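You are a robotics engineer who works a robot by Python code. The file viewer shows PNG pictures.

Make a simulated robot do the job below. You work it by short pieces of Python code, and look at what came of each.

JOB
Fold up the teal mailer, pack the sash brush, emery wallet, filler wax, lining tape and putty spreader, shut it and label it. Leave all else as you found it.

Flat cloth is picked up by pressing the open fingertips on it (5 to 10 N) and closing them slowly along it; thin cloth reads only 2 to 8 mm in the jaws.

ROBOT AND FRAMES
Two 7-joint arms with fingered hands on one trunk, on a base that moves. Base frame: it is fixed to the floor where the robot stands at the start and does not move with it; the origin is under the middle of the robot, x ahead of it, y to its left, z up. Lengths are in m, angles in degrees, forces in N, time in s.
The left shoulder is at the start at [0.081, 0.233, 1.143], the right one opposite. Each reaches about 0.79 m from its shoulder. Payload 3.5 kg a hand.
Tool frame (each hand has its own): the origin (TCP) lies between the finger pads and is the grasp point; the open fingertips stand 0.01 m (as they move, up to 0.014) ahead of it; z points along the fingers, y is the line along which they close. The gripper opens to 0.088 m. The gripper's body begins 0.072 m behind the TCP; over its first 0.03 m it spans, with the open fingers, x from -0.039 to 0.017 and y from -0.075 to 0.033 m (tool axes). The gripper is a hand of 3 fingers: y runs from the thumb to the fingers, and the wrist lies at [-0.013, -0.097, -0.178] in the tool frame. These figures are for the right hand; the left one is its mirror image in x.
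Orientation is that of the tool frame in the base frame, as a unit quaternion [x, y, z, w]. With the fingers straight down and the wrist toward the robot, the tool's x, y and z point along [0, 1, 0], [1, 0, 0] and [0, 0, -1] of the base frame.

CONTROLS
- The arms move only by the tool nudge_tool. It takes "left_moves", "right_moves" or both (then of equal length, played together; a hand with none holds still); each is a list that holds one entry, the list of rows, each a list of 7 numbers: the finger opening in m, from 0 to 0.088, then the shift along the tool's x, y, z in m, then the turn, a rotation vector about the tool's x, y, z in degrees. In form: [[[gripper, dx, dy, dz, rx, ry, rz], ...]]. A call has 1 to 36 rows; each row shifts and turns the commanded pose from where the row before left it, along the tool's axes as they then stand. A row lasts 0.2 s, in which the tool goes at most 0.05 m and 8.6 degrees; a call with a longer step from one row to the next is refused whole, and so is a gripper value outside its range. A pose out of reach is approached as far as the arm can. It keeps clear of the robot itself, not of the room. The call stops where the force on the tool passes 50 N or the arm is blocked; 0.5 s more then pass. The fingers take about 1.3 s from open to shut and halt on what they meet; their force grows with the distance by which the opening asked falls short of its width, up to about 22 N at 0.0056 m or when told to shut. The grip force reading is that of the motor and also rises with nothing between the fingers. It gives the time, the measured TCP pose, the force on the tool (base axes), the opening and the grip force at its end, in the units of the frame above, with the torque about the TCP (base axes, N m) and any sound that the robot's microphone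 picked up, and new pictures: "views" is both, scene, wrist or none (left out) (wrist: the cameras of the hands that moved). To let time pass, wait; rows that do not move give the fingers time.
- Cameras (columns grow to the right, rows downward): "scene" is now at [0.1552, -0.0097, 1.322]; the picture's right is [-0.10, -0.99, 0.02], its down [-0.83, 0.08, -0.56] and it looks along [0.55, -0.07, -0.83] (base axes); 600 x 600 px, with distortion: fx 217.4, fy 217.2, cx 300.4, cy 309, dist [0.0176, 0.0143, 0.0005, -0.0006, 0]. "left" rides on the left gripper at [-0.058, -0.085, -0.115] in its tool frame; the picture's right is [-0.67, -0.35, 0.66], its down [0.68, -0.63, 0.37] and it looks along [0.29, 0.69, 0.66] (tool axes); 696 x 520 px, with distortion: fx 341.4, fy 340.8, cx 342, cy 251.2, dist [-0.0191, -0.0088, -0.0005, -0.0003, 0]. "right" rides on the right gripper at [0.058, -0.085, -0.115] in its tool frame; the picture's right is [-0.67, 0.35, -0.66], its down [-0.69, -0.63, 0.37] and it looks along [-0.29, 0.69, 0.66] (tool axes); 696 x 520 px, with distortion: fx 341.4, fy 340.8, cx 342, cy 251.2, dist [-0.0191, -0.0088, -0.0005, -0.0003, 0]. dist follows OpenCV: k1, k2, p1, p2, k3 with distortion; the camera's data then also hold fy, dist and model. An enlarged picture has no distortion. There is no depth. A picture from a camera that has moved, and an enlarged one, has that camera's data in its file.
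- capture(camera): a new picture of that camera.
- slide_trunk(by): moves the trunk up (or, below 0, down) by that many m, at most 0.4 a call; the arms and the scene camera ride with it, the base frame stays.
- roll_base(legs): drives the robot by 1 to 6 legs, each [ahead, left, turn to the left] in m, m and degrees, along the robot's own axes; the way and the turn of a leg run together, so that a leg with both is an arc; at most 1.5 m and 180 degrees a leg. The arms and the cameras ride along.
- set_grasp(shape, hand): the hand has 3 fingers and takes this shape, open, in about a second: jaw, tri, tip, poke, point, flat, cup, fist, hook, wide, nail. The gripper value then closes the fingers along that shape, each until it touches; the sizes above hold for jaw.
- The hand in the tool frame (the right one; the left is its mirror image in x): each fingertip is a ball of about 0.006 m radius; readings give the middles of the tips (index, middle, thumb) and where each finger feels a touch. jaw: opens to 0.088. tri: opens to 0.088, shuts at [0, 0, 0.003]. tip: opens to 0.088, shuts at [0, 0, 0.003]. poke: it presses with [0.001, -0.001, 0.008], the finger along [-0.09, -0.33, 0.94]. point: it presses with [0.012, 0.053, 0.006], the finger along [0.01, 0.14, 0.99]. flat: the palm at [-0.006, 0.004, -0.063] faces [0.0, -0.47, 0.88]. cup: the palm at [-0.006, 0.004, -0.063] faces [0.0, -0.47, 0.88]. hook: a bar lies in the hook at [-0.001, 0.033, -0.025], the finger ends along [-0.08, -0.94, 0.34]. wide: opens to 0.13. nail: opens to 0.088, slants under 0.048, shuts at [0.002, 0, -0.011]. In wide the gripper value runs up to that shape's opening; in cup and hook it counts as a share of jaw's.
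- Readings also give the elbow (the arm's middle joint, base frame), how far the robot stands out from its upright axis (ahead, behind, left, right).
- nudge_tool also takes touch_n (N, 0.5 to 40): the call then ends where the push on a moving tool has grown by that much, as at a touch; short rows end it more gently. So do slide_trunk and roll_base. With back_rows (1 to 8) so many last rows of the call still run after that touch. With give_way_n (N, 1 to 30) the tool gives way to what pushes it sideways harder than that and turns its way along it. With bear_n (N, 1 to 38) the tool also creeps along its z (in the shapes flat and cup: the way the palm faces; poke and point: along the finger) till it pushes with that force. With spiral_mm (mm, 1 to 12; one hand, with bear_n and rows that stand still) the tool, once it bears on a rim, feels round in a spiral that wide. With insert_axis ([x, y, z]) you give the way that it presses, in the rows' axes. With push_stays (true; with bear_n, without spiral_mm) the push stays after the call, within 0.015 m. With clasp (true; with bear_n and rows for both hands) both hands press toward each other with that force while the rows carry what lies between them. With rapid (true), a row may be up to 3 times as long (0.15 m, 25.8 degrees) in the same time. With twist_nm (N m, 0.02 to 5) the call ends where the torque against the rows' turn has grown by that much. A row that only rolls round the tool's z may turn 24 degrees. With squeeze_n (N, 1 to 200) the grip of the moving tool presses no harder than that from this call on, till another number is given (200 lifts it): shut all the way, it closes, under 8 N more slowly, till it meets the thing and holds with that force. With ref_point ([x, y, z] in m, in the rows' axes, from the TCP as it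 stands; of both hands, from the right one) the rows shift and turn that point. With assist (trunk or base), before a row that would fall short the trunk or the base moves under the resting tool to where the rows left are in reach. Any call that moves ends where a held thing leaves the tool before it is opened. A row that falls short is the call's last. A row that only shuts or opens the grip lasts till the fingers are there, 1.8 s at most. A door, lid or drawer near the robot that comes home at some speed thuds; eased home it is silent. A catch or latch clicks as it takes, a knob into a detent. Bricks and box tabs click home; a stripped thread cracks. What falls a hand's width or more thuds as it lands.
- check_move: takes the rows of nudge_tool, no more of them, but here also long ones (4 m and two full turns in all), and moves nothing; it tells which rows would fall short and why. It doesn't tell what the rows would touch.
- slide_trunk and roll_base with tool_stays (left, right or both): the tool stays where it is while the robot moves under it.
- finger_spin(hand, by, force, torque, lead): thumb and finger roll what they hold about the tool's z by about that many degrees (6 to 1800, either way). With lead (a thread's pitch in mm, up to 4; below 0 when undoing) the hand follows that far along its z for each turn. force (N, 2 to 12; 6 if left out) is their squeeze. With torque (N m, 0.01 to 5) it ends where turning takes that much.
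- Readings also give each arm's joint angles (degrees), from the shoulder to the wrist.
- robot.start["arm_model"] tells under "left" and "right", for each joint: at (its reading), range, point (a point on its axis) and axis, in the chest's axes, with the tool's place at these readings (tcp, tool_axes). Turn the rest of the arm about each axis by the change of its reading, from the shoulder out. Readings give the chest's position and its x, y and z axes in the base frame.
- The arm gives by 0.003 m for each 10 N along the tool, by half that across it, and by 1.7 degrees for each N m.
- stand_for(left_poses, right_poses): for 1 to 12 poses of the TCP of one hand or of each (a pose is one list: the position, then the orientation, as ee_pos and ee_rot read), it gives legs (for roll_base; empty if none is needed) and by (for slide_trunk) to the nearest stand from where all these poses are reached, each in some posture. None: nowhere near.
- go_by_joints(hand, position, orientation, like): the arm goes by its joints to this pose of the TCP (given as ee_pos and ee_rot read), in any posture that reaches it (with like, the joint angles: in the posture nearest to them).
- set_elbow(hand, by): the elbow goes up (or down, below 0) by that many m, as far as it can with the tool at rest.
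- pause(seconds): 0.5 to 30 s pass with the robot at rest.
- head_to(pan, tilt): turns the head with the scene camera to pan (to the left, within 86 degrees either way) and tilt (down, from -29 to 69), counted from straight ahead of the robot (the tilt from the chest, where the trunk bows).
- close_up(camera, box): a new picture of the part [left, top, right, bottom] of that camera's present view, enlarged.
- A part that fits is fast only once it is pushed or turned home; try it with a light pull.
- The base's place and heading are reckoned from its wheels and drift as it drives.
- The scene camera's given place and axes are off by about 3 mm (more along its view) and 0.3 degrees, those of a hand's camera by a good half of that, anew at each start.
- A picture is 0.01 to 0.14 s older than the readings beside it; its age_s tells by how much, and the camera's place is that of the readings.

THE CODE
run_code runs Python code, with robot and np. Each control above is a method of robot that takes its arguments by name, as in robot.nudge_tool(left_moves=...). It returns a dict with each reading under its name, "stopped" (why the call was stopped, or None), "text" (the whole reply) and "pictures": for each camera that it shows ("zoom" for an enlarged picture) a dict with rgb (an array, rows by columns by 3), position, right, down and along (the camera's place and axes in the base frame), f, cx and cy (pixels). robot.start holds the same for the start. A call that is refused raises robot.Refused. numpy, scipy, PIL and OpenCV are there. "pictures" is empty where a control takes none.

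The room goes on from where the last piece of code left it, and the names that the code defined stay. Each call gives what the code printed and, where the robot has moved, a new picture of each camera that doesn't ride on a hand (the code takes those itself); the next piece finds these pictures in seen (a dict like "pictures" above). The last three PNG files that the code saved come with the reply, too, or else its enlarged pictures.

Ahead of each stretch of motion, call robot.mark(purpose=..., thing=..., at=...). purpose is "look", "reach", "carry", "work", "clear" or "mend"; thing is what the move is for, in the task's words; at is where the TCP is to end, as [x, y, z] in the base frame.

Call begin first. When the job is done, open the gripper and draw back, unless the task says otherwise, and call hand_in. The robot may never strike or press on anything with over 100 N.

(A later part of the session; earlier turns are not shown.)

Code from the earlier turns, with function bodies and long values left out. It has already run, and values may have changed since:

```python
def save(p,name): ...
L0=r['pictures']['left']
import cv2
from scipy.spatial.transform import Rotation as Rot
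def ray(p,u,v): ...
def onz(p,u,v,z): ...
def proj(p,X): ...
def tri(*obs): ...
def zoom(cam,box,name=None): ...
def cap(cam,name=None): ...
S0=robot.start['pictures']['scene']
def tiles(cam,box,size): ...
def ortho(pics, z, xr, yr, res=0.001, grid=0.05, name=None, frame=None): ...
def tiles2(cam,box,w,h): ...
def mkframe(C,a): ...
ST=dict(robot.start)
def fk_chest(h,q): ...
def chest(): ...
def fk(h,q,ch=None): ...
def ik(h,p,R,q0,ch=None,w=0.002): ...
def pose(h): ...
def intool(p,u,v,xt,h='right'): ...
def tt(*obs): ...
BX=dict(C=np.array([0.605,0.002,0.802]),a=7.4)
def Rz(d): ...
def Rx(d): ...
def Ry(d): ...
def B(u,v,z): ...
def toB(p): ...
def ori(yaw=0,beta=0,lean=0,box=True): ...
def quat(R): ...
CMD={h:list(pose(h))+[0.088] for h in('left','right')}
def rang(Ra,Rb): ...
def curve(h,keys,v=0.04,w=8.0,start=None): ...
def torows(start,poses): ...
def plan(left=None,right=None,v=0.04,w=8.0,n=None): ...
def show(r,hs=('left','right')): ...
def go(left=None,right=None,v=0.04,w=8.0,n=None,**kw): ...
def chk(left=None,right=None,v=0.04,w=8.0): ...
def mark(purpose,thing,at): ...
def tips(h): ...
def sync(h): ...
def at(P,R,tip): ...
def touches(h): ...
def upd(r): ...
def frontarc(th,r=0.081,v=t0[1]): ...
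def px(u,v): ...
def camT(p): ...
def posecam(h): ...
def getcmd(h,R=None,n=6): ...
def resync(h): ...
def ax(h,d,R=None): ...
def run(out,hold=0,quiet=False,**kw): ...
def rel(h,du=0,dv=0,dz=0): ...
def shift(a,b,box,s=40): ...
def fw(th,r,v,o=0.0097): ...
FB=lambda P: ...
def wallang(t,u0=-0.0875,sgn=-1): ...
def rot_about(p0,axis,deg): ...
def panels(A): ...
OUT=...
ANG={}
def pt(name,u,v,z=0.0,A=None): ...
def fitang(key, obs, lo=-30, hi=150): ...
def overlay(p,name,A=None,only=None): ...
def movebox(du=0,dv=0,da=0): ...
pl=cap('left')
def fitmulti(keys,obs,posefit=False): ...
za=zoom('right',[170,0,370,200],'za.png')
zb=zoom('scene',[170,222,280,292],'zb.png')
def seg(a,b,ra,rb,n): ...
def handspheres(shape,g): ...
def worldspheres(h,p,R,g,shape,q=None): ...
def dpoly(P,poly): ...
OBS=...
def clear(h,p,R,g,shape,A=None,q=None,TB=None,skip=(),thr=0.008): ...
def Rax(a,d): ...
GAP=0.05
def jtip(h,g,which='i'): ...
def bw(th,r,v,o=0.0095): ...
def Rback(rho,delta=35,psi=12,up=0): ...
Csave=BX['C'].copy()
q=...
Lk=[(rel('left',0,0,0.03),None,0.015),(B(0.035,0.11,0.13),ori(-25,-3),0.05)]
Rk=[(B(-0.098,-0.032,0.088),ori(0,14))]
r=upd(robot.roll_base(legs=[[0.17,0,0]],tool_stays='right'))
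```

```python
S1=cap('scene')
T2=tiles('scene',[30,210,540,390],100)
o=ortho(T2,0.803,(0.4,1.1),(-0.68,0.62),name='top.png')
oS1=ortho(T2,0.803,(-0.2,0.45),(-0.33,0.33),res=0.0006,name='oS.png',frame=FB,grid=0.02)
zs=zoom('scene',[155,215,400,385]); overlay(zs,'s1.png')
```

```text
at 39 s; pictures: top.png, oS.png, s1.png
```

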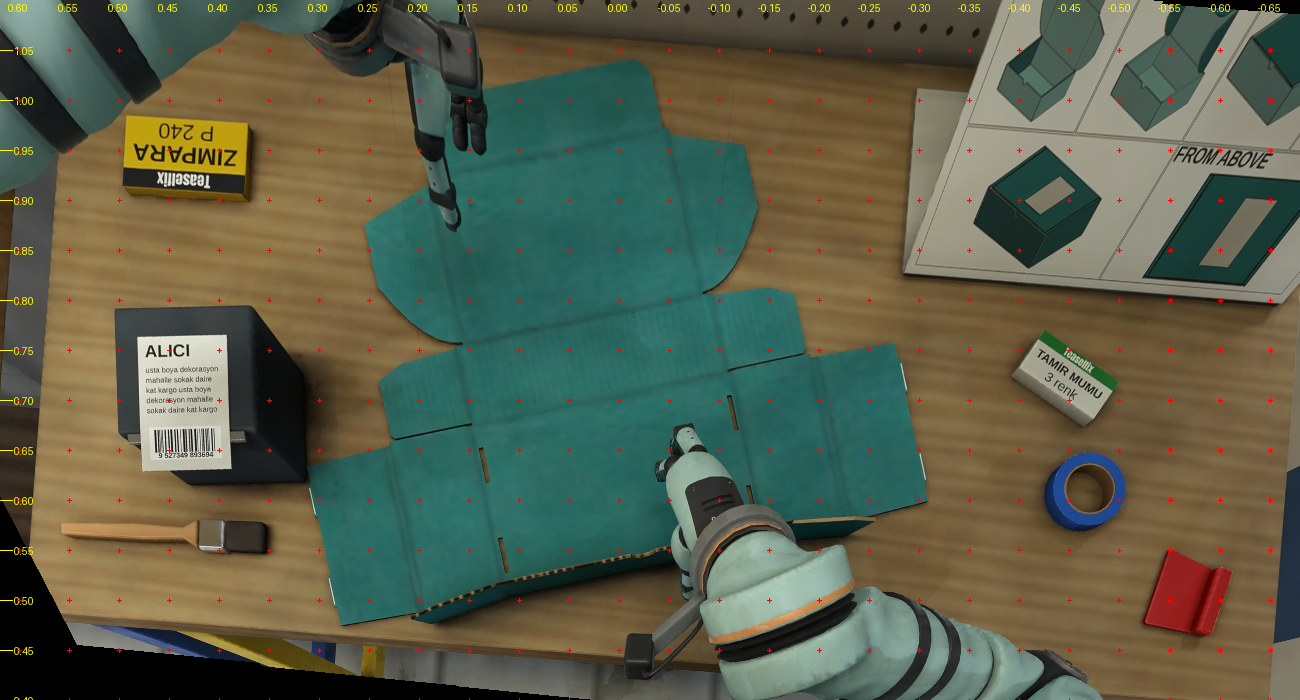

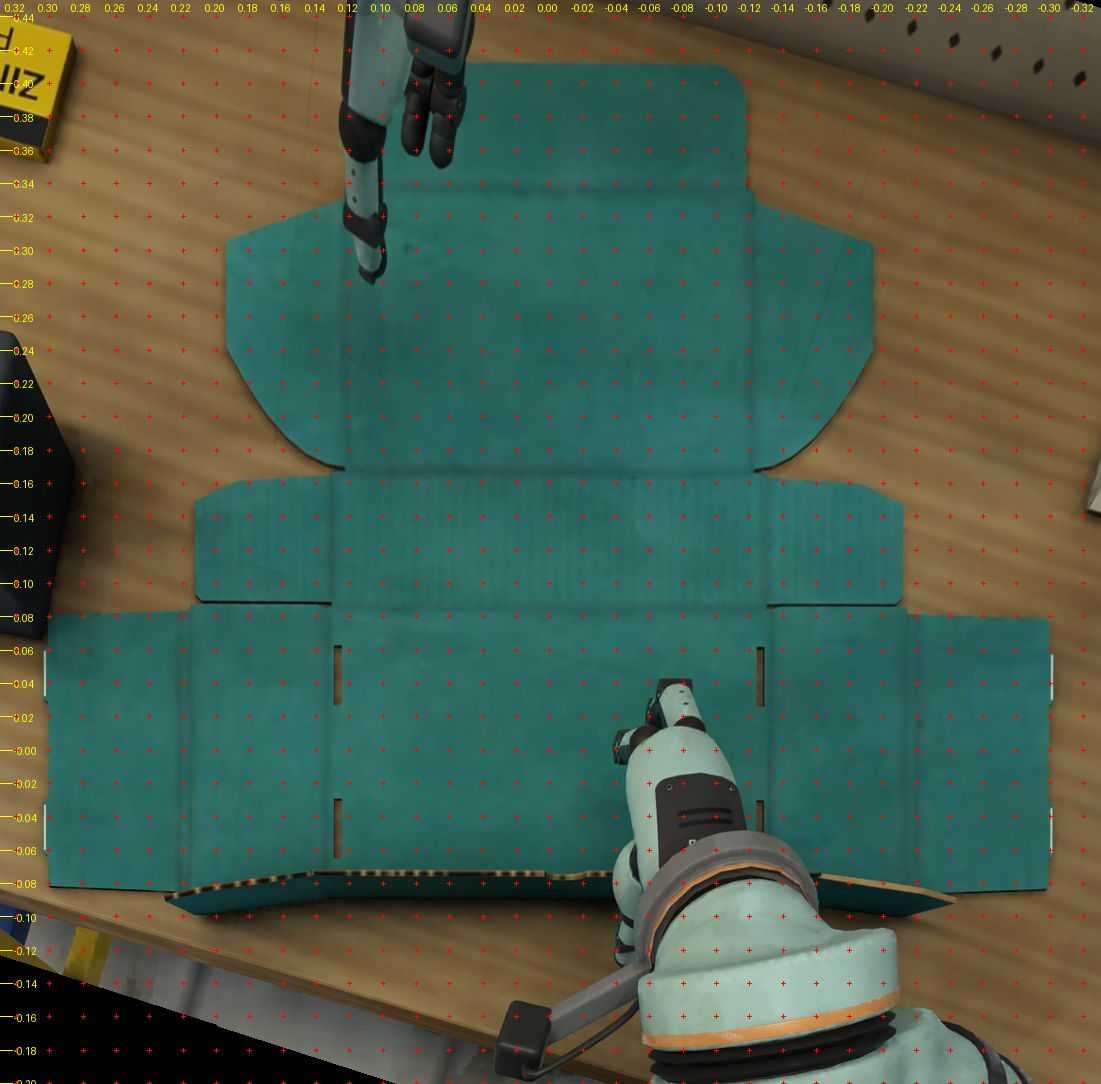

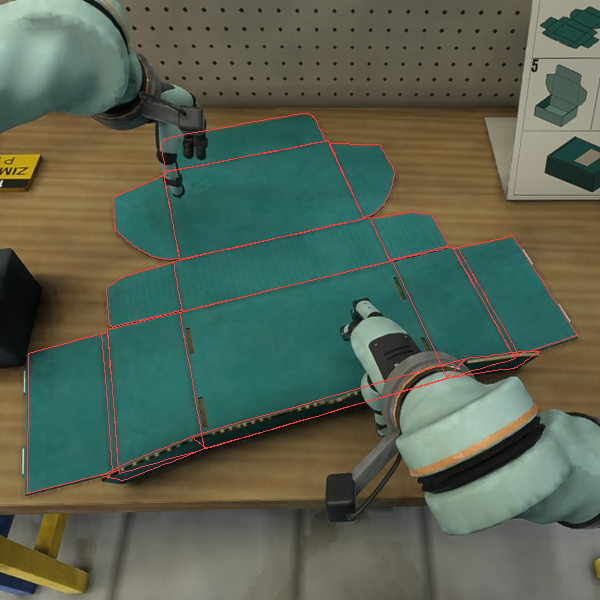

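```python
movebox(-0.0015,0,-0.2)
OBS['disp']=([0.615,0.312,0.8],[0.728,0.43,0.874]); OBS['label']=([0.58,0.33,0.865],[0.7,0.415,0.885])
PULL=0.045
def tilt(gam,pull):
    T=rot_about([0.414,0,-0.003],[0,1,0],gam); T[0,3]-=pull; return T
def TBp(T,p): return B(*(T@np.r_[p,1])[:3])
def TBR(T,R): return Rz(BX['a'])@T[:3,:3]@Rz(-BX['a'])@R
pin=np.array([-0.1035,0.04,0.059]); Rpin=ori(0,14)
qr=np.array(ST['right_joint angles'])
for gam,pl_ in((0,0),(3,0.025),(15,PULL),(0,PULL)):
    T=tilt(gam,pl_); p,R=TBp(T,pin),TBR(T,Rpin); qr,e,er=ik('right',p,R,qr); print(gam,toB(p),np.round(qr),round(e,4),clear('right',p,R,0.01,'jaw',q=qr,TB=T))
q=np.array(ST['left_joint angles'])
for v_,T in((0.21,tilt(0,0)),(0.21,tilt(15,PULL)),(0.168,tilt(15,PULL))):
    R=Rback(10,30,0); p=at(B(0.225,v_,0.0095),R,jtip('left',0.032,'f'))
    q,e,er=ik('left',p,R,q); print(np.round(q),round(e,4),round(er,1),clear('left',p,R,0.032,'jaw',q=q,TB=T,thr=0.015))
T=tilt(0,PULL)
for th,rho,dl,ps,g,rr in((7,10,30,0,.032,.1825),(20,20,31,3,.036,.18),(35,33,33,6,.04,.177),(50,47,35,8,.045,.175),(70,65,35,10,.05,.172),(90,80,35,10,.055,.17),(110,92,35,10,.055,.17),(135,104,35,10,.055,.17)):
    R=Rback(rho,dl,ps); p=at(TBp(T,bw(th,rr,0.168)),R,jtip('left',g,'f'))
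    q,e,er=ik('left',p,R,q); A=dict(ANG); A['K']=th+2
    print(th,np.round(q),round(e,3),round(er,1),clear('left',p,R,g,'jaw',A,q,TB=T,thr=0.015,skip=[(a+b,'WL') for a in'im' for b in('tip','mid','prox')]))
A['K']=137; p=TBp(T,[-0.035,-0.015,0.012]); R=ori(0,14); qr,e,er=ik('right',p,R,qr); print(np.round(qr),e,clear('right',p,R,0.007,'jaw',A,qr,TB=T,thr=0.015,skip=['base','table']))
```

```text
box {'C': array([0.6164, 0.0014, 0.803 ]), 'a': np.float64(11.939482800335844)}
0 [-0.1035  0.04    0.059 ] [  40.   16.  -61.  131.   37. -132.  108.] 0.0 [(2.2, 'ttip', 'F'), (4.6, 'itip', 'F'), (5.6, 'mtip', 'F')]
3 [-0.1245  0.04    0.086 ] [  34.    8.  -55.  136.   43. -146.  106.] 0.0 [(2.2, 'ttip', 'F'), (4.6, 'itip', 'F'), (5.6, 'mtip', 'F')]
15 [-0.1148  0.04    0.1908] [  30.  -23.  -36.  134.   42. -164.   82.] 0.022 [(2.2, 'ttip', 'F'), (4.6, 'itip', 'F'), (5.6, 'mtip', 'F')]
0 [-0.1485  0.04    0.059 ] [  25.   11.  -61.  138.   24. -133.   96.] 0.0 [(2.2, 'ttip', 'F'), (4.6, 'itip', 'F'), (5.6, 'mtip', 'F')]
[ 70.  50. -62.  54. 121. -75. 127.] 0.0 0.0 [(4.3, 'mtip', 'table'), (5.6, 'mmid', 'table'), (7.7, 'itip', 'table'), (8.7, 'imid', 'table')]
[ 70.  50. -62.  54. 121. -75. 127.] 0.0 0.0 [(1.6, 'ttip', 'WL'), (4.3, 'mtip', 'table'), (5.6, 'mmid', 'table'), (7.7, 'itip', 'table'), (8.7, 'imid', 'table'), (13.4, 'tmid', 'WL')]
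[ 73.  46. -64.  53. 119. -74. 131.] 0.0 0.0 [(1.6, 'ttip', 'WL'), (4.3, 'mtip', 'table'), (5.4, 'iprox', 'WL'), (5.6, 'mmid', 'table'), (6.1, 'imid', 'WL'), (7.7, 'itip', 'table'), (8.7, 'imid', 'table'), (12.4, 'tmid', 'WL'), (13.5, 'mprox', 'WL')]
7 [ 73.  46. -64.  54. 119. -74. 131.] 0.0 0.0 [(7.6, 'mtip', 'table'), (8.9, 'mmid', 'table'), (11.0, 'itip', 'table'), (12.0, 'imid', 'table')]
20 [ 73.  55. -64.  72. 109. -68. 138.] 0.0 0.0 []
35 [ 72.  63. -63.  91.  96. -65. 147.] 0.0 0.0 []
50 [ 70.  70. -61. 107.  83. -64. 153.] 0.0 0.0 []
70 [ 64.  78. -56. 127.  64. -62. 158.] 0.0 0.0 []
90 [ 55.  85. -53. 142.  45. -60. 161.] 0.0 0.0 []
110 [  9.  32.   0. 144.  63. -82.  97.] 0.021 4.5 []
135 [-16.  19.   0. 144.  65. -55.  48.] 0.028 7.1 []
[  32.   26.  -56.  129.   25. -108.   92.] 1.3030556560052086e-07 [(4.1, 'palm', 'lid'), (5.2, 'wrist', 'tuck'), (6.6, 'mprox', 'lid'), (8.6, 'iprox', 'lid'), (9.2, 'flange', 'F'), (10.5, 'palm', 'F'), (13.9, 'flange', 'lid'), (14.1, 'fore', 'tuck')]
at 39 s; pictures: none, as the robot has not moved
```

```python
Rpin=ori(0,16)
crease=np.array([-0.0875,0.04,0]); dpin=Rz(BX['a'])@(pin-crease)
def pinpose(gam,pl_): return TBp(tilt(gam,pl_),crease)+dpin
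qr=np.array(ST['right_joint angles'])
for gam,pl_ in((0,0),(3,0.025),(14,PULL),(0,PULL)):
    p=pinpose(gam,pl_); qr,e,er=ik('right',p,Rpin,qr); print(gam,toB(p),np.round(qr),round(e,4))
chk(right=[(pinpose(0,0),Rpin),(pinpose(3,0.025),),(pinpose(14,PULL),),(pinpose(0,PULL),)])
BACK=((7,10,30,0,.032,.1825),(20,20,31,0,.036,.18),(35,33,33,-3,.04,.177),(50,46,34,-7,.045,.175),(70,62,34,-13,.05,.172),(90,76,33,-18,.055,.17),(110,87,32,-22,.055,.17),(124,94,31,-24,.055,.17),(135,99,30,-25,.055,.17))
q=np.array([ 73.,46,-64,54,119,-74,131]); T=tilt(0,PULL); ks=[]
for th,rho,dl,ps,g,rr in BACK:
    R=Rback(rho,dl,ps); p=at(TBp(T,bw(th,rr,0.168)),R,jtip('left',g,'f')); ks.append((p,R,g))
    q,e,er=ik('left',p,R,q); A=dict(ANG); A['K']=th+2
    print(th,np.round(q),round(e,3),round(er,1),clear('left',p,R,g,'jaw',A,q,TB=T,thr=0.015,skip=[(a+b,'WL') for a in'im' for b in('tip','mid')]))
R=Rback(10,30,0); pre=(at(B(0.227,0.212,0.012),R,jtip('left',0.032,'f')),R,0.032)
mid=(B(0.215,0.185,0.07),Rback(35,55,0),0.035)
chk(left=[mid,pre]+ks)
```

```text
0 [-0.1035  0.04    0.059 ] [  40.   17.  -63.  132.   34. -131.  109.] 0.0
3 [-0.1277  0.04    0.0852] [  35.   12.  -61.  137.   36. -142.  107.] 0.0
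14 [-0.1329  0.04    0.1802] [  29.  -15.  -47.  142.   38. -164.   90.] 0.0
0 [-0.1485  0.04    0.059 ] [  29.   13.  -65.  138.   24. -134.  102.] 0.0
13 rows: right hand would fall short: row 8 (row 8: the arm would meet the robot's body; short by 0.017 m and 0.0 degrees; another posture of the arm reaches the last pose; with assist the robot looks for a place from which the rows are in reach)
right fingertips at the last pose, as now bent (base frame): [[0.506, 0.024, 0.872], [0.513, 0.011, 0.873], [0.416, 0.0, 0.847]]
7 [ 73.  46. -64.  54. 119. -74. 131.] 0.0 0.0 [(2.7, 'iprox', 'WL'), (6.4, 'mprox', 'WL'), (7.6, 'mtip', 'table'), (8.9, 'mmid', 'table'), (11.0, 'itip', 'table'), (12.0, 'imid', 'table')]
20 [ 73.  55. -63.  71. 111. -69. 134.] 0.0 0.0 [(1.1, 'iprox', 'WL'), (6.2, 'mprox', 'WL')]
35 [ 71.  63. -61.  87. 103. -65. 131.] 0.0 0.0 [(-1.6, 'iprox', 'WL'), (6.0, 'mprox', 'WL')]
50 [ 68.  70. -57. 100.  98. -59. 123.] 0.0 0.0 [(-1.5, 'iprox', 'WL'), (6.5, 'mprox', 'WL')]
70 [ 59.  80. -51. 115.  95. -47. 106.] 0.0 0.0 [(6.2, 'iprox', 'WL'), (11.6, 'mprox', 'WL')]
90 [ 48.  89. -45. 126.  97. -29.  82.] 0.0 0.0 []
110 [ 26.  91. -30. 132. 109. -19.  50.] 0.0 0.0 []
124 [  7.  82. -16. 134. 117. -22.  30.] 0.0 0.0 []
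135 [ -2.  73. -12. 134. 121. -28.  16.] 0.0 0.0 []
30 rows: every row is in reach
left fingertips at the last pose, as now bent (base frame): [[0.508, 0.148, 0.935], [0.511, 0.154, 0.923], [0.451, 0.169, 0.923]]
at 39 s; pictures: scene
```

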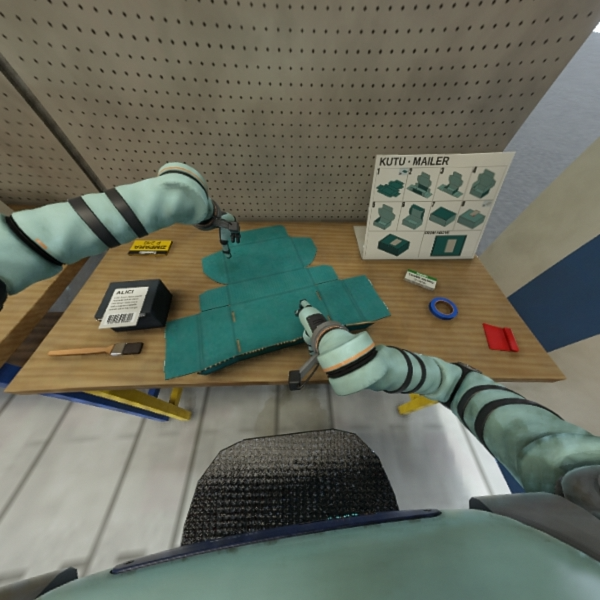

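```python
for be,le,p1 in((16,0,0.02),(8,0,0.02),(8,0,0.045),(10,-12,0.045),(10,12,0.045),(4,0,0.045)):
    print(be,le,p1,end=' ')
    R=ori(0,14)@Rax([0,1,0],-le); R2=ori(0,be)@Rax([0,1,0],-le)
    print((R2[:,2]@Rz(BX['a'])).round(2),end=' ')
    chk(right=[(pinpose(0,0),R),(pinpose(3,0.02),),(pinpose(14,p1),R2),(pinpose(6,PULL),R),(pinpose(0,PULL),R)])
```

```text
16 0 0.02 [ 0.28 -0.   -0.96] 11 rows: right hand would fall short: row 9 (row 9: joint 4, 7 at its end (1 is at the shoulder); short by 0.028 m and 0.0 degrees; another posture of the arm reaches the last pose; with assist the robot looks for a place from which the rows are in reach)
right fingertips at the last pose, as now bent (base frame): [[0.506, 0.024, 0.87], [0.513, 0.011, 0.871], [0.416, 0.0, 0.849]]
8 0 0.02 [ 0.14  0.   -0.99] 11 rows: right hand would fall short: row 9 (row 9: joint 4, 7 at its end (1 is at the shoulder); short by 0.011 m and 1.0 degrees; another posture of the arm reaches the last pose; with assist the robot looks for a place from which the rows are in reach)
right fingertips at the last pose, as now bent (base frame): [[0.506, 0.024, 0.87], [0.513, 0.011, 0.871], [0.416, 0.0, 0.849]]
8 0 0.045 [ 0.14  0.   -0.99] 11 rows: right hand would fall short: row 9, 10 (row 9: joint 4, 7 at its end (1 is at the shoulder); short by 0.022 m and 2.0 degrees; another posture of the arm reaches the last pose; with assist the robot looks for a place from which the rows are in reach)
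right fingertips at the last pose, as now bent (base frame): [[0.506, 0.024, 0.87], [0.513, 0.011, 0.871], [0.416, 0.0, 0.849]]
10 -12 0.045 [ 0.17  0.21 -0.96] 11 rows: right hand would fall short: row 6, 7, 8 (row 6: the arm would meet the robot's body; short by 0.026 m and 1.0 degrees; another posture of the arm reaches the last pose; with assist the robot looks for a place from which the rows are in reach)
right fingertips at the last pose, as now bent (base frame): [[0.506, 0.024, 0.871], [0.513, 0.012, 0.869], [0.416, 0.0, 0.849]]
10 12 0.045 [ 0.17 -0.21 -0.96] 11 rows: right hand would fall short: row 5, 6, 7 (row 5: the arm would meet the robot's body; short by 0.009 m and 0.0 degrees; another posture of the arm reaches the last pose; with assist the robot looks for a place from which the rows are in reach)
right fingertips at the last pose, as now bent (base frame): [[0.507, 0.023, 0.869], [0.512, 0.01, 0.873], [0.416, -0.001, 0.849]]
4 0 0.045 [ 0.07  0.   -1.  ] 11 rows: right hand would fall short: row 9, 10 (row 9: joint 4, 7 at its end (1 is at the shoulder); short by 0.014 m and 2.0 degrees; another posture of the arm reaches the last pose; with assist the robot looks for a place from which the rows are in reach)
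right fingertips at the last pose, as now bent (base frame): [[0.506, 0.024, 0.87], [0.513, 0.011, 0.871], [0.416, 0.0, 0.849]]
at 39 s; pictures: scene
```

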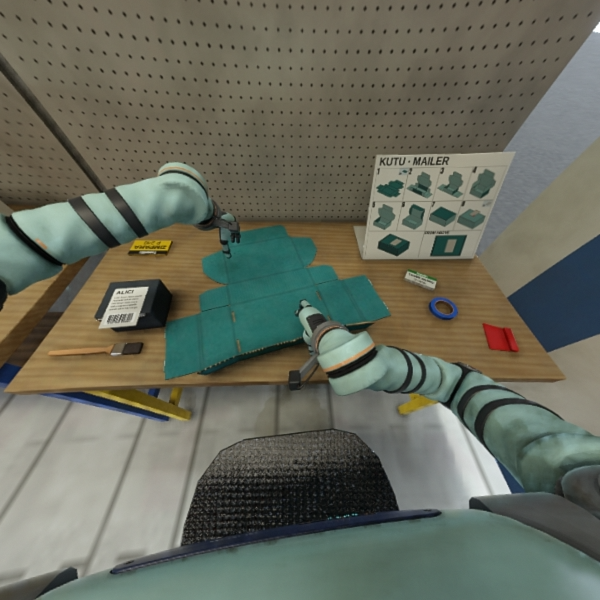

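```python
PULL=0.02
Rpin=ori(0,14)
chk(right=[(pinpose(0,0),Rpin),(pinpose(2,PULL),),(pinpose(13.5,PULL),ori(0,6)),(pinpose(6,PULL),ori(0,10)),(pinpose(0,PULL),Rpin),(pinpose(0,PULL)+[0,0,0.045],ori(0,10)),(TBp(tilt(0,PULL),[-0.035,-0.015,0.05]),),(TBp(tilt(0,PULL),[-0.035,-0.015,0.012]),ori(0,14))])
BACK=((7,10,30,0,.032,.166),(20,20,31,0,.036,.166),(35,33,33,-3,.04,.167),(50,46,34,-7,.045,.168),(70,62,34,-13,.05,.17),(90,76,33,-18,.055,.17),(110,87,32,-22,.055,.17),(124,94,31,-24,.055,.17),(135,99,30,-25,.055,.17))
q=np.array([ 73.,46,-64,54,119,-74,131]); T=tilt(0,PULL); ks=[]
for th,rho,dl,ps,g,rr in BACK:
    R=Rback(rho,dl,ps); p=at(TBp(T,bw(th,rr,0.168)),R,jtip('left',g,'f')); ks.append((p,R,g))
    q,e,er=ik('left',p,R,q); A=dict(ANG); A['K']=th+2
    print(th,np.round(q),round(e,3),round(er,1),clear('left',p,R,g,'jaw',A,q,TB=T,thr=0.015,skip=[(a+b,'WL') for a in'im' for b in('tip','mid','prox')]))
R=Rback(10,30,0); pre=(at(B(0.234,0.214,0.012),R,jtip('left',0.036,'f')),R,0.036)
mid=(B(0.225,0.185,0.075),Rback(35,55,0),0.04)
out=plan(left=[mid,pre]); q=np.array(ST['left_joint angles'])
for p,R,g in out['left'][1::2]:
    q,e,er=ik('left',p,R,q); print(toB(p),np.round(q),clear('left',p,R,g,'jaw',q=q,thr=0.015))
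print(clear('left',*pre[:2],0.036,'jaw',TB=tilt(13.5,PULL),thr=0.015))
chk(left=[mid,pre]+ks)
```

```text
17 rows: every row is in reach
right fingertips at the last pose, as now bent (base frame): [[0.609, -0.011, 0.823], [0.616, -0.023, 0.824], [0.519, -0.035, 0.802]]
7 [ 74.  44. -64.  49. 120. -75. 129.] 0.0 0.0 [(5.6, 'mtip', 'table'), (6.9, 'mmid', 'table'), (9.0, 'itip', 'table'), (10.0, 'imid', 'table')]
20 [ 73.  52. -63.  65. 112. -70. 131.] 0.0 0.0 []
35 [ 72.  60. -61.  81. 105. -65. 127.] 0.0 0.0 []
50 [ 68.  68. -57.  95. 100. -60. 119.] 0.0 0.0 []
70 [ 60.  77. -50. 109.  99. -48. 101.] 0.0 0.0 []
90 [ 47.  85. -42. 120. 102. -34.  77.] 0.0 0.0 []
110 [ 26.  85. -27. 127. 112. -27.  50.] 0.0 0.0 []
124 [ 11.  78. -16. 129. 118. -29.  31.] 0.0 0.0 []
135 [  3.  70. -12. 129. 122. -33.  18.] 0.0 0.0 []
[0.187  0.1048 0.1242] [ 83.  49. -66.  82.  84. -78.  80.] []
[0.1981 0.1268 0.1164] [ 82.  51. -66.  81.  86. -79.  91.] []
[0.2077 0.1461 0.1067] [ 81.  52. -66.  78.  88. -80. 103.] []
[0.2157 0.1629 0.0957] [ 80.  52. -67.  76.  90. -80. 115.] []
[0.2219 0.177  0.0835] [ 79.  53. -67.  73.  92. -81. 127.] []
[0.2263 0.1885 0.0705] [ 77.  52. -66.  69.  98. -80. 133.] []
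[0.2296 0.1976 0.054 ] [ 73.  51. -61.  60. 108. -79. 130.] []
[0.2317 0.2043 0.0351] [ 69.  48. -56.  50. 118. -79. 126.] [(6.8, 'mtip', 'table'), (8.5, 'mmid', 'table'), (10.2, 'itip', 'table'), (11.6, 'imid', 'table')]
[(6.8, 'mtip', 'table'), (7.5, 'ttip', 'WL'), (8.5, 'mmid', 'table'), (10.2, 'itip', 'table'), (11.6, 'imid', 'table')]
30 rows: every row is in reach
left fingertips at the last pose, as now bent (base frame): [[0.532, 0.154, 0.936], [0.536, 0.159, 0.923], [0.475, 0.175, 0.923]]
at 39 s; pictures: scene
```

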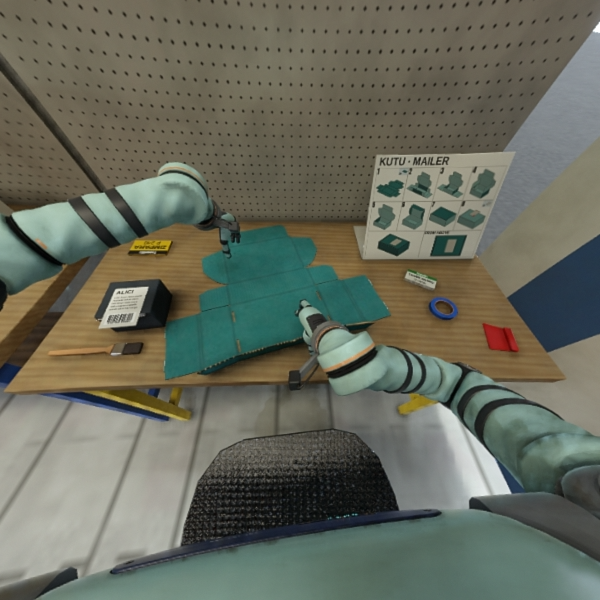

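```python
R=Rback(10,30,0); pre=(at(B(0.234,0.215,0.012),R,jtip('left',0.044,'f')),R,0.044)
mark('reach','teal mailer',pre[0])
Rk=[(B(-0.106,0.03,0.082),ori(0,14),0.045),(pinpose(0,0),Rpin,0.024)]
r=go([mid,pre],Rk)
print(toB(tips('left')),toB(tips('right')))
r=go(right=[(None,None,0.0)],n=1,squeeze_n=12)
print(touches('right'))
pl=cap('left'); overlay(pl,'l1.png'); pr=cap('right','r1.png')
```

```text
left err mm [ 0.1  0.1 -0. ] cmd-target [ 0.2 -0.4 -0.2] deg 0.31
  right err mm [ 0.6  0.6 -0.4] cmd-target [ 0.1 -0.2  0.2] deg 0.37
t 42.5 stopped: None
  left pos [0.8004, 0.2483, 0.8412] box [0.2311 0.2035 0.0382] F [ 0.4  0.3 -0.1] gap 0.0433 gf 0.0 q [68.7, 49.7, -55.7, 53.6, 118.3, -79.4, 128.3] elb [0.4657, 0.3965, 1.0531]
  right pos [0.5073, 0.0198, 0.8616] box [-0.1029  0.0406  0.0586] F [-0.  -0.5 -0.1] gap 0.0246 gf 0.0 q [40.2, 16.2, -62.1, 132.1, 37.6, -133.9, 109.6] elb [0.3787, -0.2778, 0.8764]
  > left joints allow a turn about the tool's z of: [130.0, -20.0]
  > right joints allow a turn about the tool's z of: [30.0, -340.0]
[[0.2411 0.2138 0.0142]
 [0.2269 0.2153 0.0122]
 [0.2255 0.1877 0.0616]] [[-0.086   0.0456  0.0595]
 [-0.086   0.0315  0.0595]
 [-0.1166  0.041   0.0527]]
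  right err mm [ 0.5  0.5 -0.3] cmd-target [ 0.2  0.1 -0.3] deg 0.3
t 44.0 stopped: None
  right pos [0.5072, 0.0197, 0.8617] box [-0.103   0.0405  0.0587] F [0.6 0.6 0.3] gap 0.0 gf 11.5 q [40.2, 16.2, -62.1, 132.0, 37.6, -133.8, 109.6] elb [0.3787, -0.2778, 0.8764]
  > left_mean force: [-0.09, 0.23, -0.02]
  > right_mean force: [0.24, 0.17, 0.06]
  > right_touch: [[0.0051, -0.0014, 0.004], [-0.0094, -0.0017, 0.0024], [-0.0003, -0.0055, 0.0024]]
  > right joints allow a turn about the tool's z of: [30.0, -340.0]
[array([-0.1034,  0.0456,  0.0545]), array([-0.1041,  0.0311,  0.056 ]), array([-0.1078,  0.0402,  0.055 ])]
at 44 s; pictures: scene, l1.png, r1.png
```

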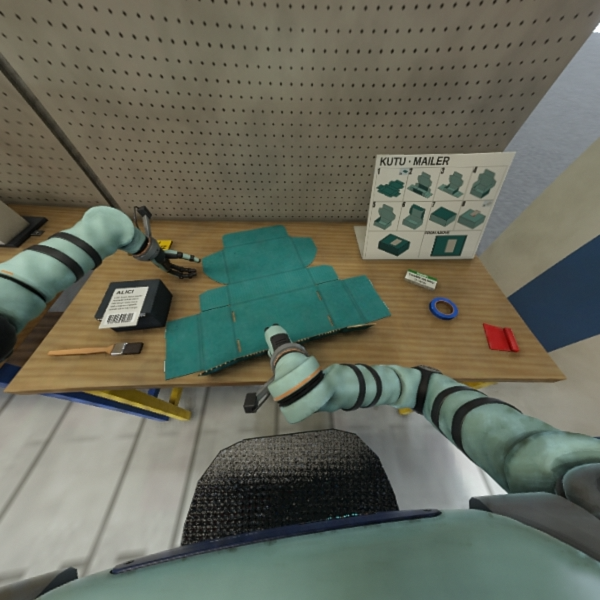

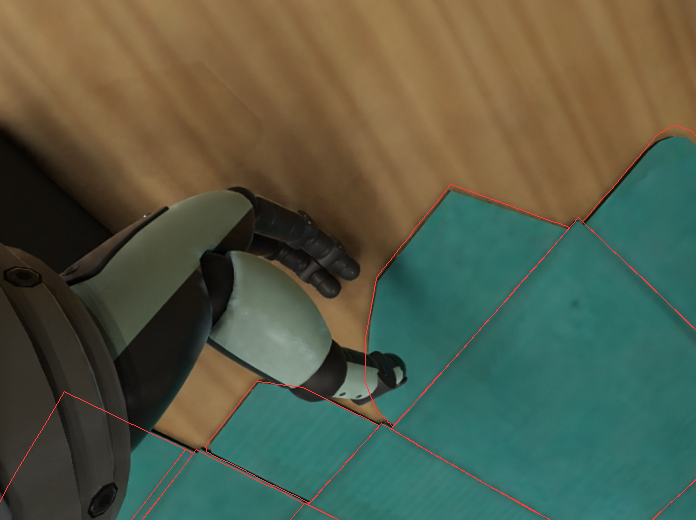

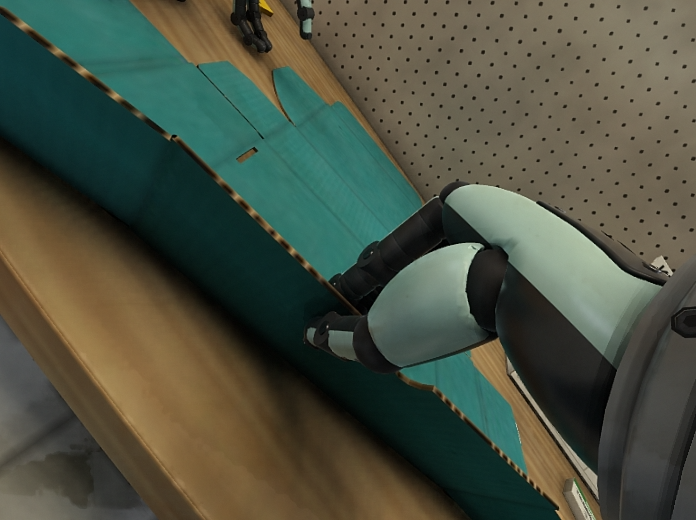

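```python
mark('carry','teal mailer',pinpose(13.5,PULL))
r=go(right=[(pinpose(1.5,PULL-0.003),),(pinpose(13.5,PULL-0.003),ori(0,6))],v=0.025,hold=2)
print(touches('right'))
pl=cap('left','l1.png'); zs=zoom('scene',[130,205,290,345],'s1.png')
```

```text
right err mm [-0.8 -0.5 -0.3] cmd-target [-0.1 -0.3 -0.2] deg 0.25
t 46.9 stopped: None
  right pos [0.5038, 0.0179, 0.9787] box [-0.1067  0.0395  0.1757] F [ 0.2 -0.5 -0.5] gap 0.0 gf 12.0 q [100.4, 34.1, -75.7, 136.6, 95.6, -124.8, 153.0] elb [0.5214, -0.2745, 1.1732]
  > left_mean force: [-0.06, 0.22, -0.06]
  > right_mean force: [-0.16, -0.29, -0.1]
  > right_touch: [[0.005, -0.0013, 0.0024], [-0.0092, -0.0005, 0.0036], [0.0001, -0.0045, 0.0016]]
  > right joints allow a turn about the tool's z of: [10.0, -170.0]
[array([-0.1078,  0.0445,  0.1732]), array([-0.1068,  0.0303,  0.172 ]), array([-0.111 ,  0.0395,  0.1736])]
at 47 s; pictures: scene, l1.png, s1.png
```

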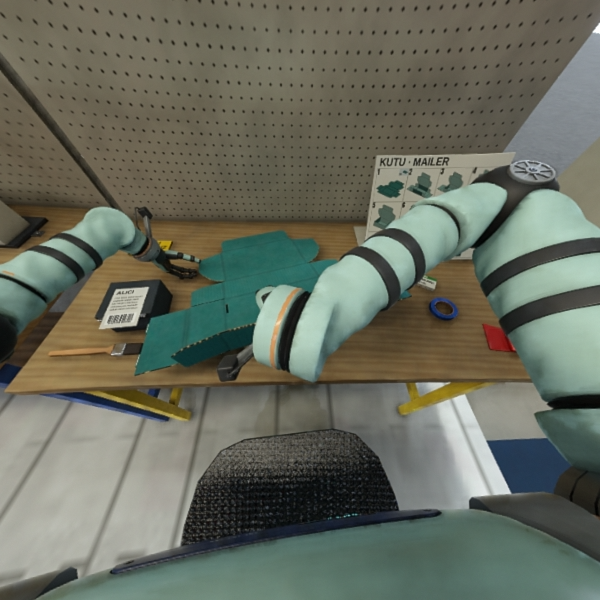

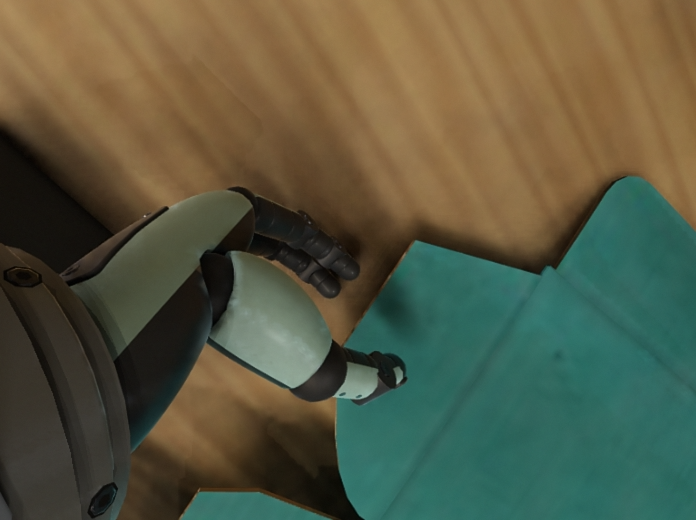

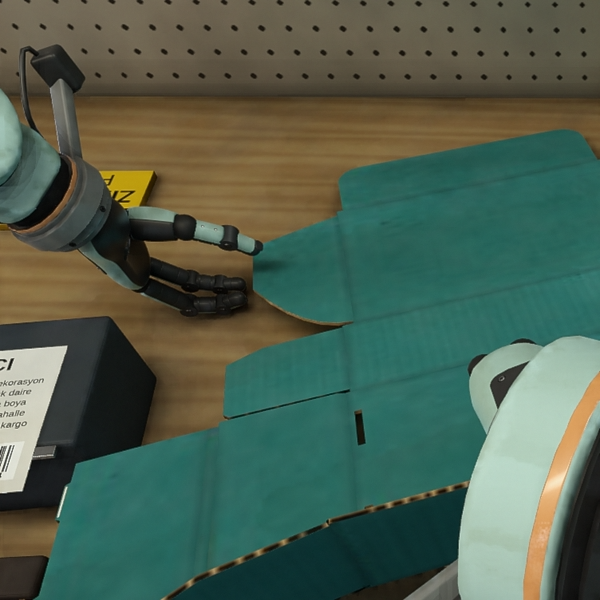

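```python
for n,a,b in(('wing far',(415,240),(253,257)),('lid corner',(549,266),(336,211)),('ear',(199,489),(226,366)),('ear2',(256,490),(256,350))):
    X,e=tri((pl,*a),(zs,*b)); print(n,toB(X),e)
T=tilt(13.5,PULL); print((T@[0.307,0.194,0,1])[:3],(T@[0.338,0.122,0,1])[:3],(T@[0.15,0.212,0,1])[:3])
```

```text
wing far [0.2714 0.1995 0.0158] [0.004, 0.004]
lid corner [0.3046 0.1296 0.0168] [0.0003, 0.0003]
ear [0.1228 0.2156 0.0503] [0.0016, 0.0016]
ear2 [0.1343 0.1939 0.0485] [0.003, 0.003]
[0.2907 0.194  0.0249] [0.3208 0.122  0.0177] [0.138  0.212  0.0615]
at 47 s; pictures: none, as the robot has not moved
```

```python
R=Rback(10,29,0); g=0.04
ins=(at(B(0.228,0.173,0.0095),R,jtip('left',g,'f')),R,g)
mark('reach','teal mailer lid wing',ins[0])
r=go(left=[(at(B(0.230,0.204,0.009),R,jtip('left',g,'f')),R,0.042),ins],v=0.015)
print(toB(tips('left')),touches('left'))
mark('carry','teal mailer',pinpose(0,PULL))
r=go(left=[(at(B(0.237,0.172,0.0095),R,jtip('left',g,'f')),R,g)],right=[(pinpose(6,PULL-0.003),ori(0,10)),(pinpose(0,PULL-0.003)+[0,0,0.0005],Rpin)],v=0.022)
print(toB(tips('left')),touches('left'),touches('right'))
pl=cap('left','l1.png'); zs=zoom('scene',[130,205,400,385],'s1.png')
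```

```text
left err mm [-0.7 -0.3  0.5] cmd-target [-0.3 -0.5  0. ] deg 0.18
t 47.8 stopped: None
  left pos [0.8025, 0.2068, 0.8378] box [0.2246 0.1625 0.0348] F [-0.9 -0.7  0.1] gap 0.0394 gf 0.1 q [69.1, 46.8, -56.8, 55.9, 115.4, -76.5, 132.1] elb [0.4705, 0.3832, 1.054]
  > right_touch: [[0.0042, 0.0, 0.0029], [-0.0094, -0.0001, 0.0024], [-0.0003, -0.0045, 0.0025]]
  > left joints allow a turn about the tool's z of: [70.0, -20.0]
[[0.234  0.1724 0.0111]
 [0.2205 0.1719 0.0096]
 [0.2211 0.1484 0.0565]] []
  left err mm [ 0.3  1.2 -0. ] cmd-target [ 0.4 -0.6  0.2] deg 0.2
  right err mm [ 0.4  0.1 -0.4] cmd-target [-0.1 -0.1 -0.2] deg 0.15
t 49.5 stopped: None
  left pos [0.8122, 0.2094, 0.8373] box [0.2346 0.163  0.0343] F [ 1.1 -0.5 -0.5] gap 0.0401 gf 0.2 q [70.5, 44.8, -56.3, 51.2, 116.2, -77.6, 130.0] elb [0.4818, 0.3722, 1.0501]
  right pos [0.4906, 0.0158, 0.8621] box [-0.1201  0.0401  0.0591] F [0.5 0.6 1.1] gap 0.0 gf 11.8 q [86.2, 25.5, -95.8, 135.1, 68.4, -133.1, 164.8] elb [0.5181, -0.2585, 1.0702]
  > left_touch: [[-0.0066, 0.0277, -0.0229], -, -]
  > right_touch: [[0.0052, -0.0001, 0.0042], [-0.0089, 0.0002, 0.0038], [-0.0005, -0.0048, 0.0016]]
  > left joints allow a turn about the tool's z of: [70.0, -20.0]
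  > right joints allow a turn about the tool's z of: [0.0, -170.0]
[[0.244  0.1729 0.0106]
 [0.2304 0.1735 0.0091]
 [0.2295 0.1489 0.057 ]] [array([0.2459, 0.1957, 0.0225]), None, None] [array([-0.1192,  0.0453,  0.055 ]), array([-0.119 ,  0.0312,  0.0555]), array([-0.1243,  0.0396,  0.0564])]
at 49 s; pictures: scene, l1.png, s1.png
```

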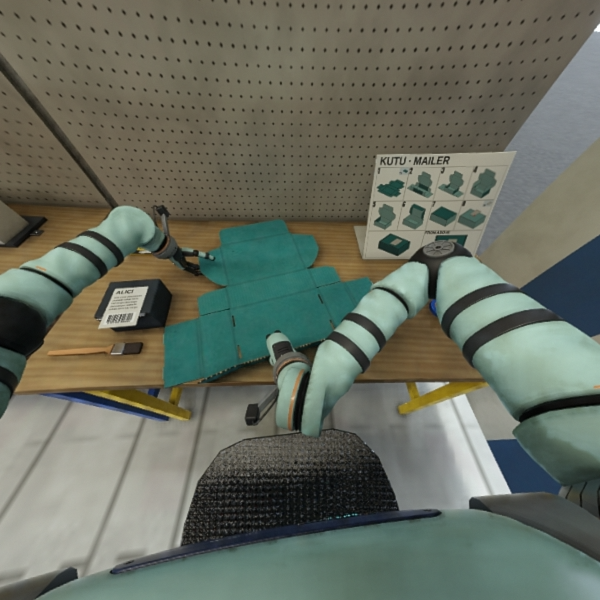

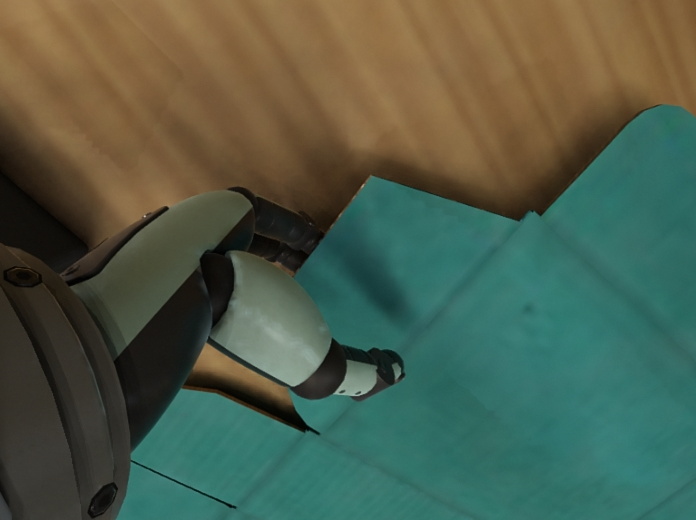

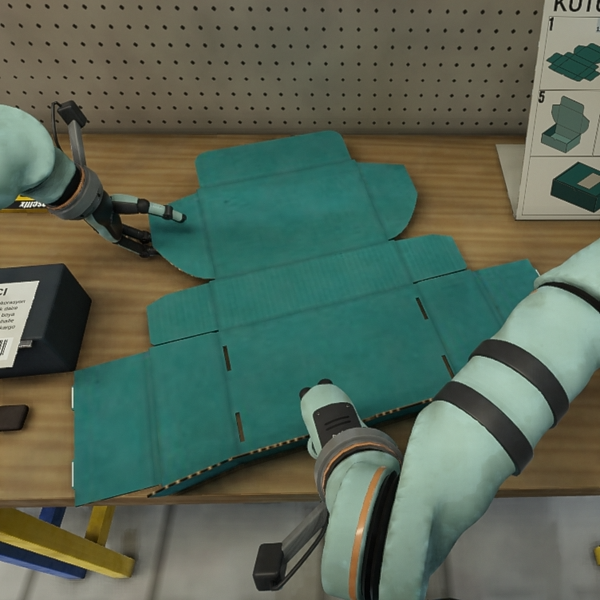

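```python
movebox(-PULL,0.001,0)
mark('reach','teal mailer base (hold down)',B(-0.035,-0.015,0.012))
Rk=[(rel('right',0,0,0.002),None,0.03),(B(-0.100,0.03,0.100),ori(0,11),0.02),(B(-0.05,-0.008,0.085),ori(0,12),0.008),(B(-0.035,-0.015,0.028),ori(0,14),0.007)]
chk(right=Rk)
r=go(right=Rk,v=0.035,squeeze_n=200)
print(toB(tips('right')),touches('left'))
zs=zoom('scene',[155,205,400,395]); A=dict(ANG); A['K']=5; overlay(zs,'s1.png',A)
```

```text
box {'C': array([ 0.5966, -0.0018,  0.803 ]), 'a': np.float64(11.939482800335844)}
6 rows: every row is in reach
right fingertips at the last pose, as now bent (base frame): [[0.568, -0.018, 0.828], [0.571, -0.032, 0.829], [0.559, -0.025, 0.827]]
  right err mm [-0.5 -0.4 -0. ] cmd-target [ 0.2 -0.4  0.2] deg 0.28
t 52.4 stopped: None
  right pos [0.5651, -0.0242, 0.831] box [-0.0355 -0.0154  0.028 ] F [-0.4 -0.2 -0.1] gap 0.0079 gf 0.0 q [79.3, 38.9, -94.1, 128.1, 45.7, -105.8, 139.1] elb [0.4966, -0.3317, 1.0603]
  > left_touch: [[-0.0067, 0.0283, -0.0223], -, -]
  > right joints allow a turn about the tool's z of: [40.0, -190.0]
[[-0.0311 -0.0103  0.0274]
 [-0.0255 -0.0234  0.0275]
 [-0.0387 -0.015   0.0277]] [array([0.2656, 0.1939, 0.0217]), None, None]
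at 52 s; pictures: scene, s1.png
```

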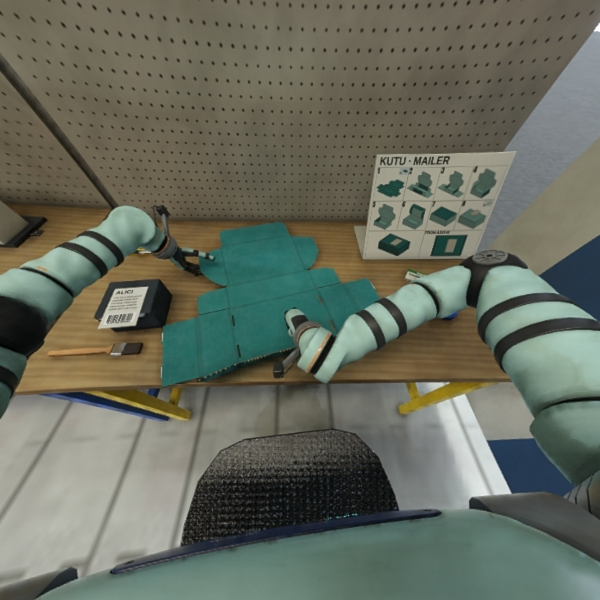

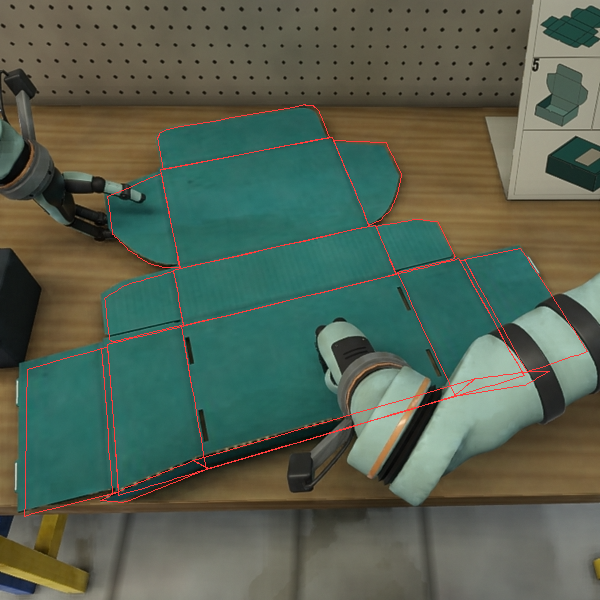

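```python
mark('work','teal mailer base (hold down)',B(-0.035,-0.015,0.009))
r=upd(robot.set_elbow(hand='right',by=-0.13)); show(r,('right',)); resync('right')
r=go(right=[(B(-0.035,-0.015,0.011),)],n=3,hold=4,bear_n=22,push_stays=True,insert_axis=ax('right',[0,0,-1]))
print(toB(tips('right')),touches('right'),touches('left'))
T3=tiles('scene',[150,220,400,395],100)
oS1=ortho(T3,0.803,(-0.2,0.45),(-0.33,0.33),res=0.0006,name='oS.png',frame=FB,grid=0.02)
pl=cap('left','l1.png')
```

```text
t 53.6 stopped: None
  right pos [0.5634, -0.0235, 0.8293] box [-0.037  -0.0144  0.0263] F [0.1 0.9 0.3] gap 0.006 gf 0.0 q [49.7, 33.5, -66.1, 127.6, 36.7, -110.9, 110.3] elb [0.4246, -0.3506, 0.9362]
  > left_touch: [[-0.0067, 0.0276, -0.022], [0.0106, 0.0436, -0.0031], -]
  right err mm [-2.   0.6 -0.2] cmd-target [-0.8 -0.1 -8.7] deg 0.63
t 55.5 stopped: None
  right pos [0.5634, -0.0235, 0.8138] box [-0.037  -0.0144  0.0108] F [-3.5 -2.7 25.1] gap 0.0076 gf 0.1 q [48.6, 33.7, -67.9, 125.4, 32.4, -106.6, 109.4] elb [0.412, -0.353, 0.9329]
  > left_mean force: [-0.16, 0.16, -1.09]
  > left_touch: [[-0.0059, 0.0274, -0.0202], -, -]
  > right_mean force: [-6.29, -3.01, 25.11]
  > right_still pressing with: 22
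  > right_touch: [-, -, [0.0032, -0.0084, 0.0089]]
  > right joints allow a turn about the tool's z of: [60.0, -170.0]
[[-0.027  -0.0086  0.0099]
 [-0.0269 -0.0238  0.0095]
 [-0.0424 -0.0148  0.0082]] [None, None, array([-0.0429, -0.0111,  0.0001])] [array([0.2626, 0.1912, 0.0225]), None, None]
at 56 s; pictures: scene, oS.png, l1.png
```

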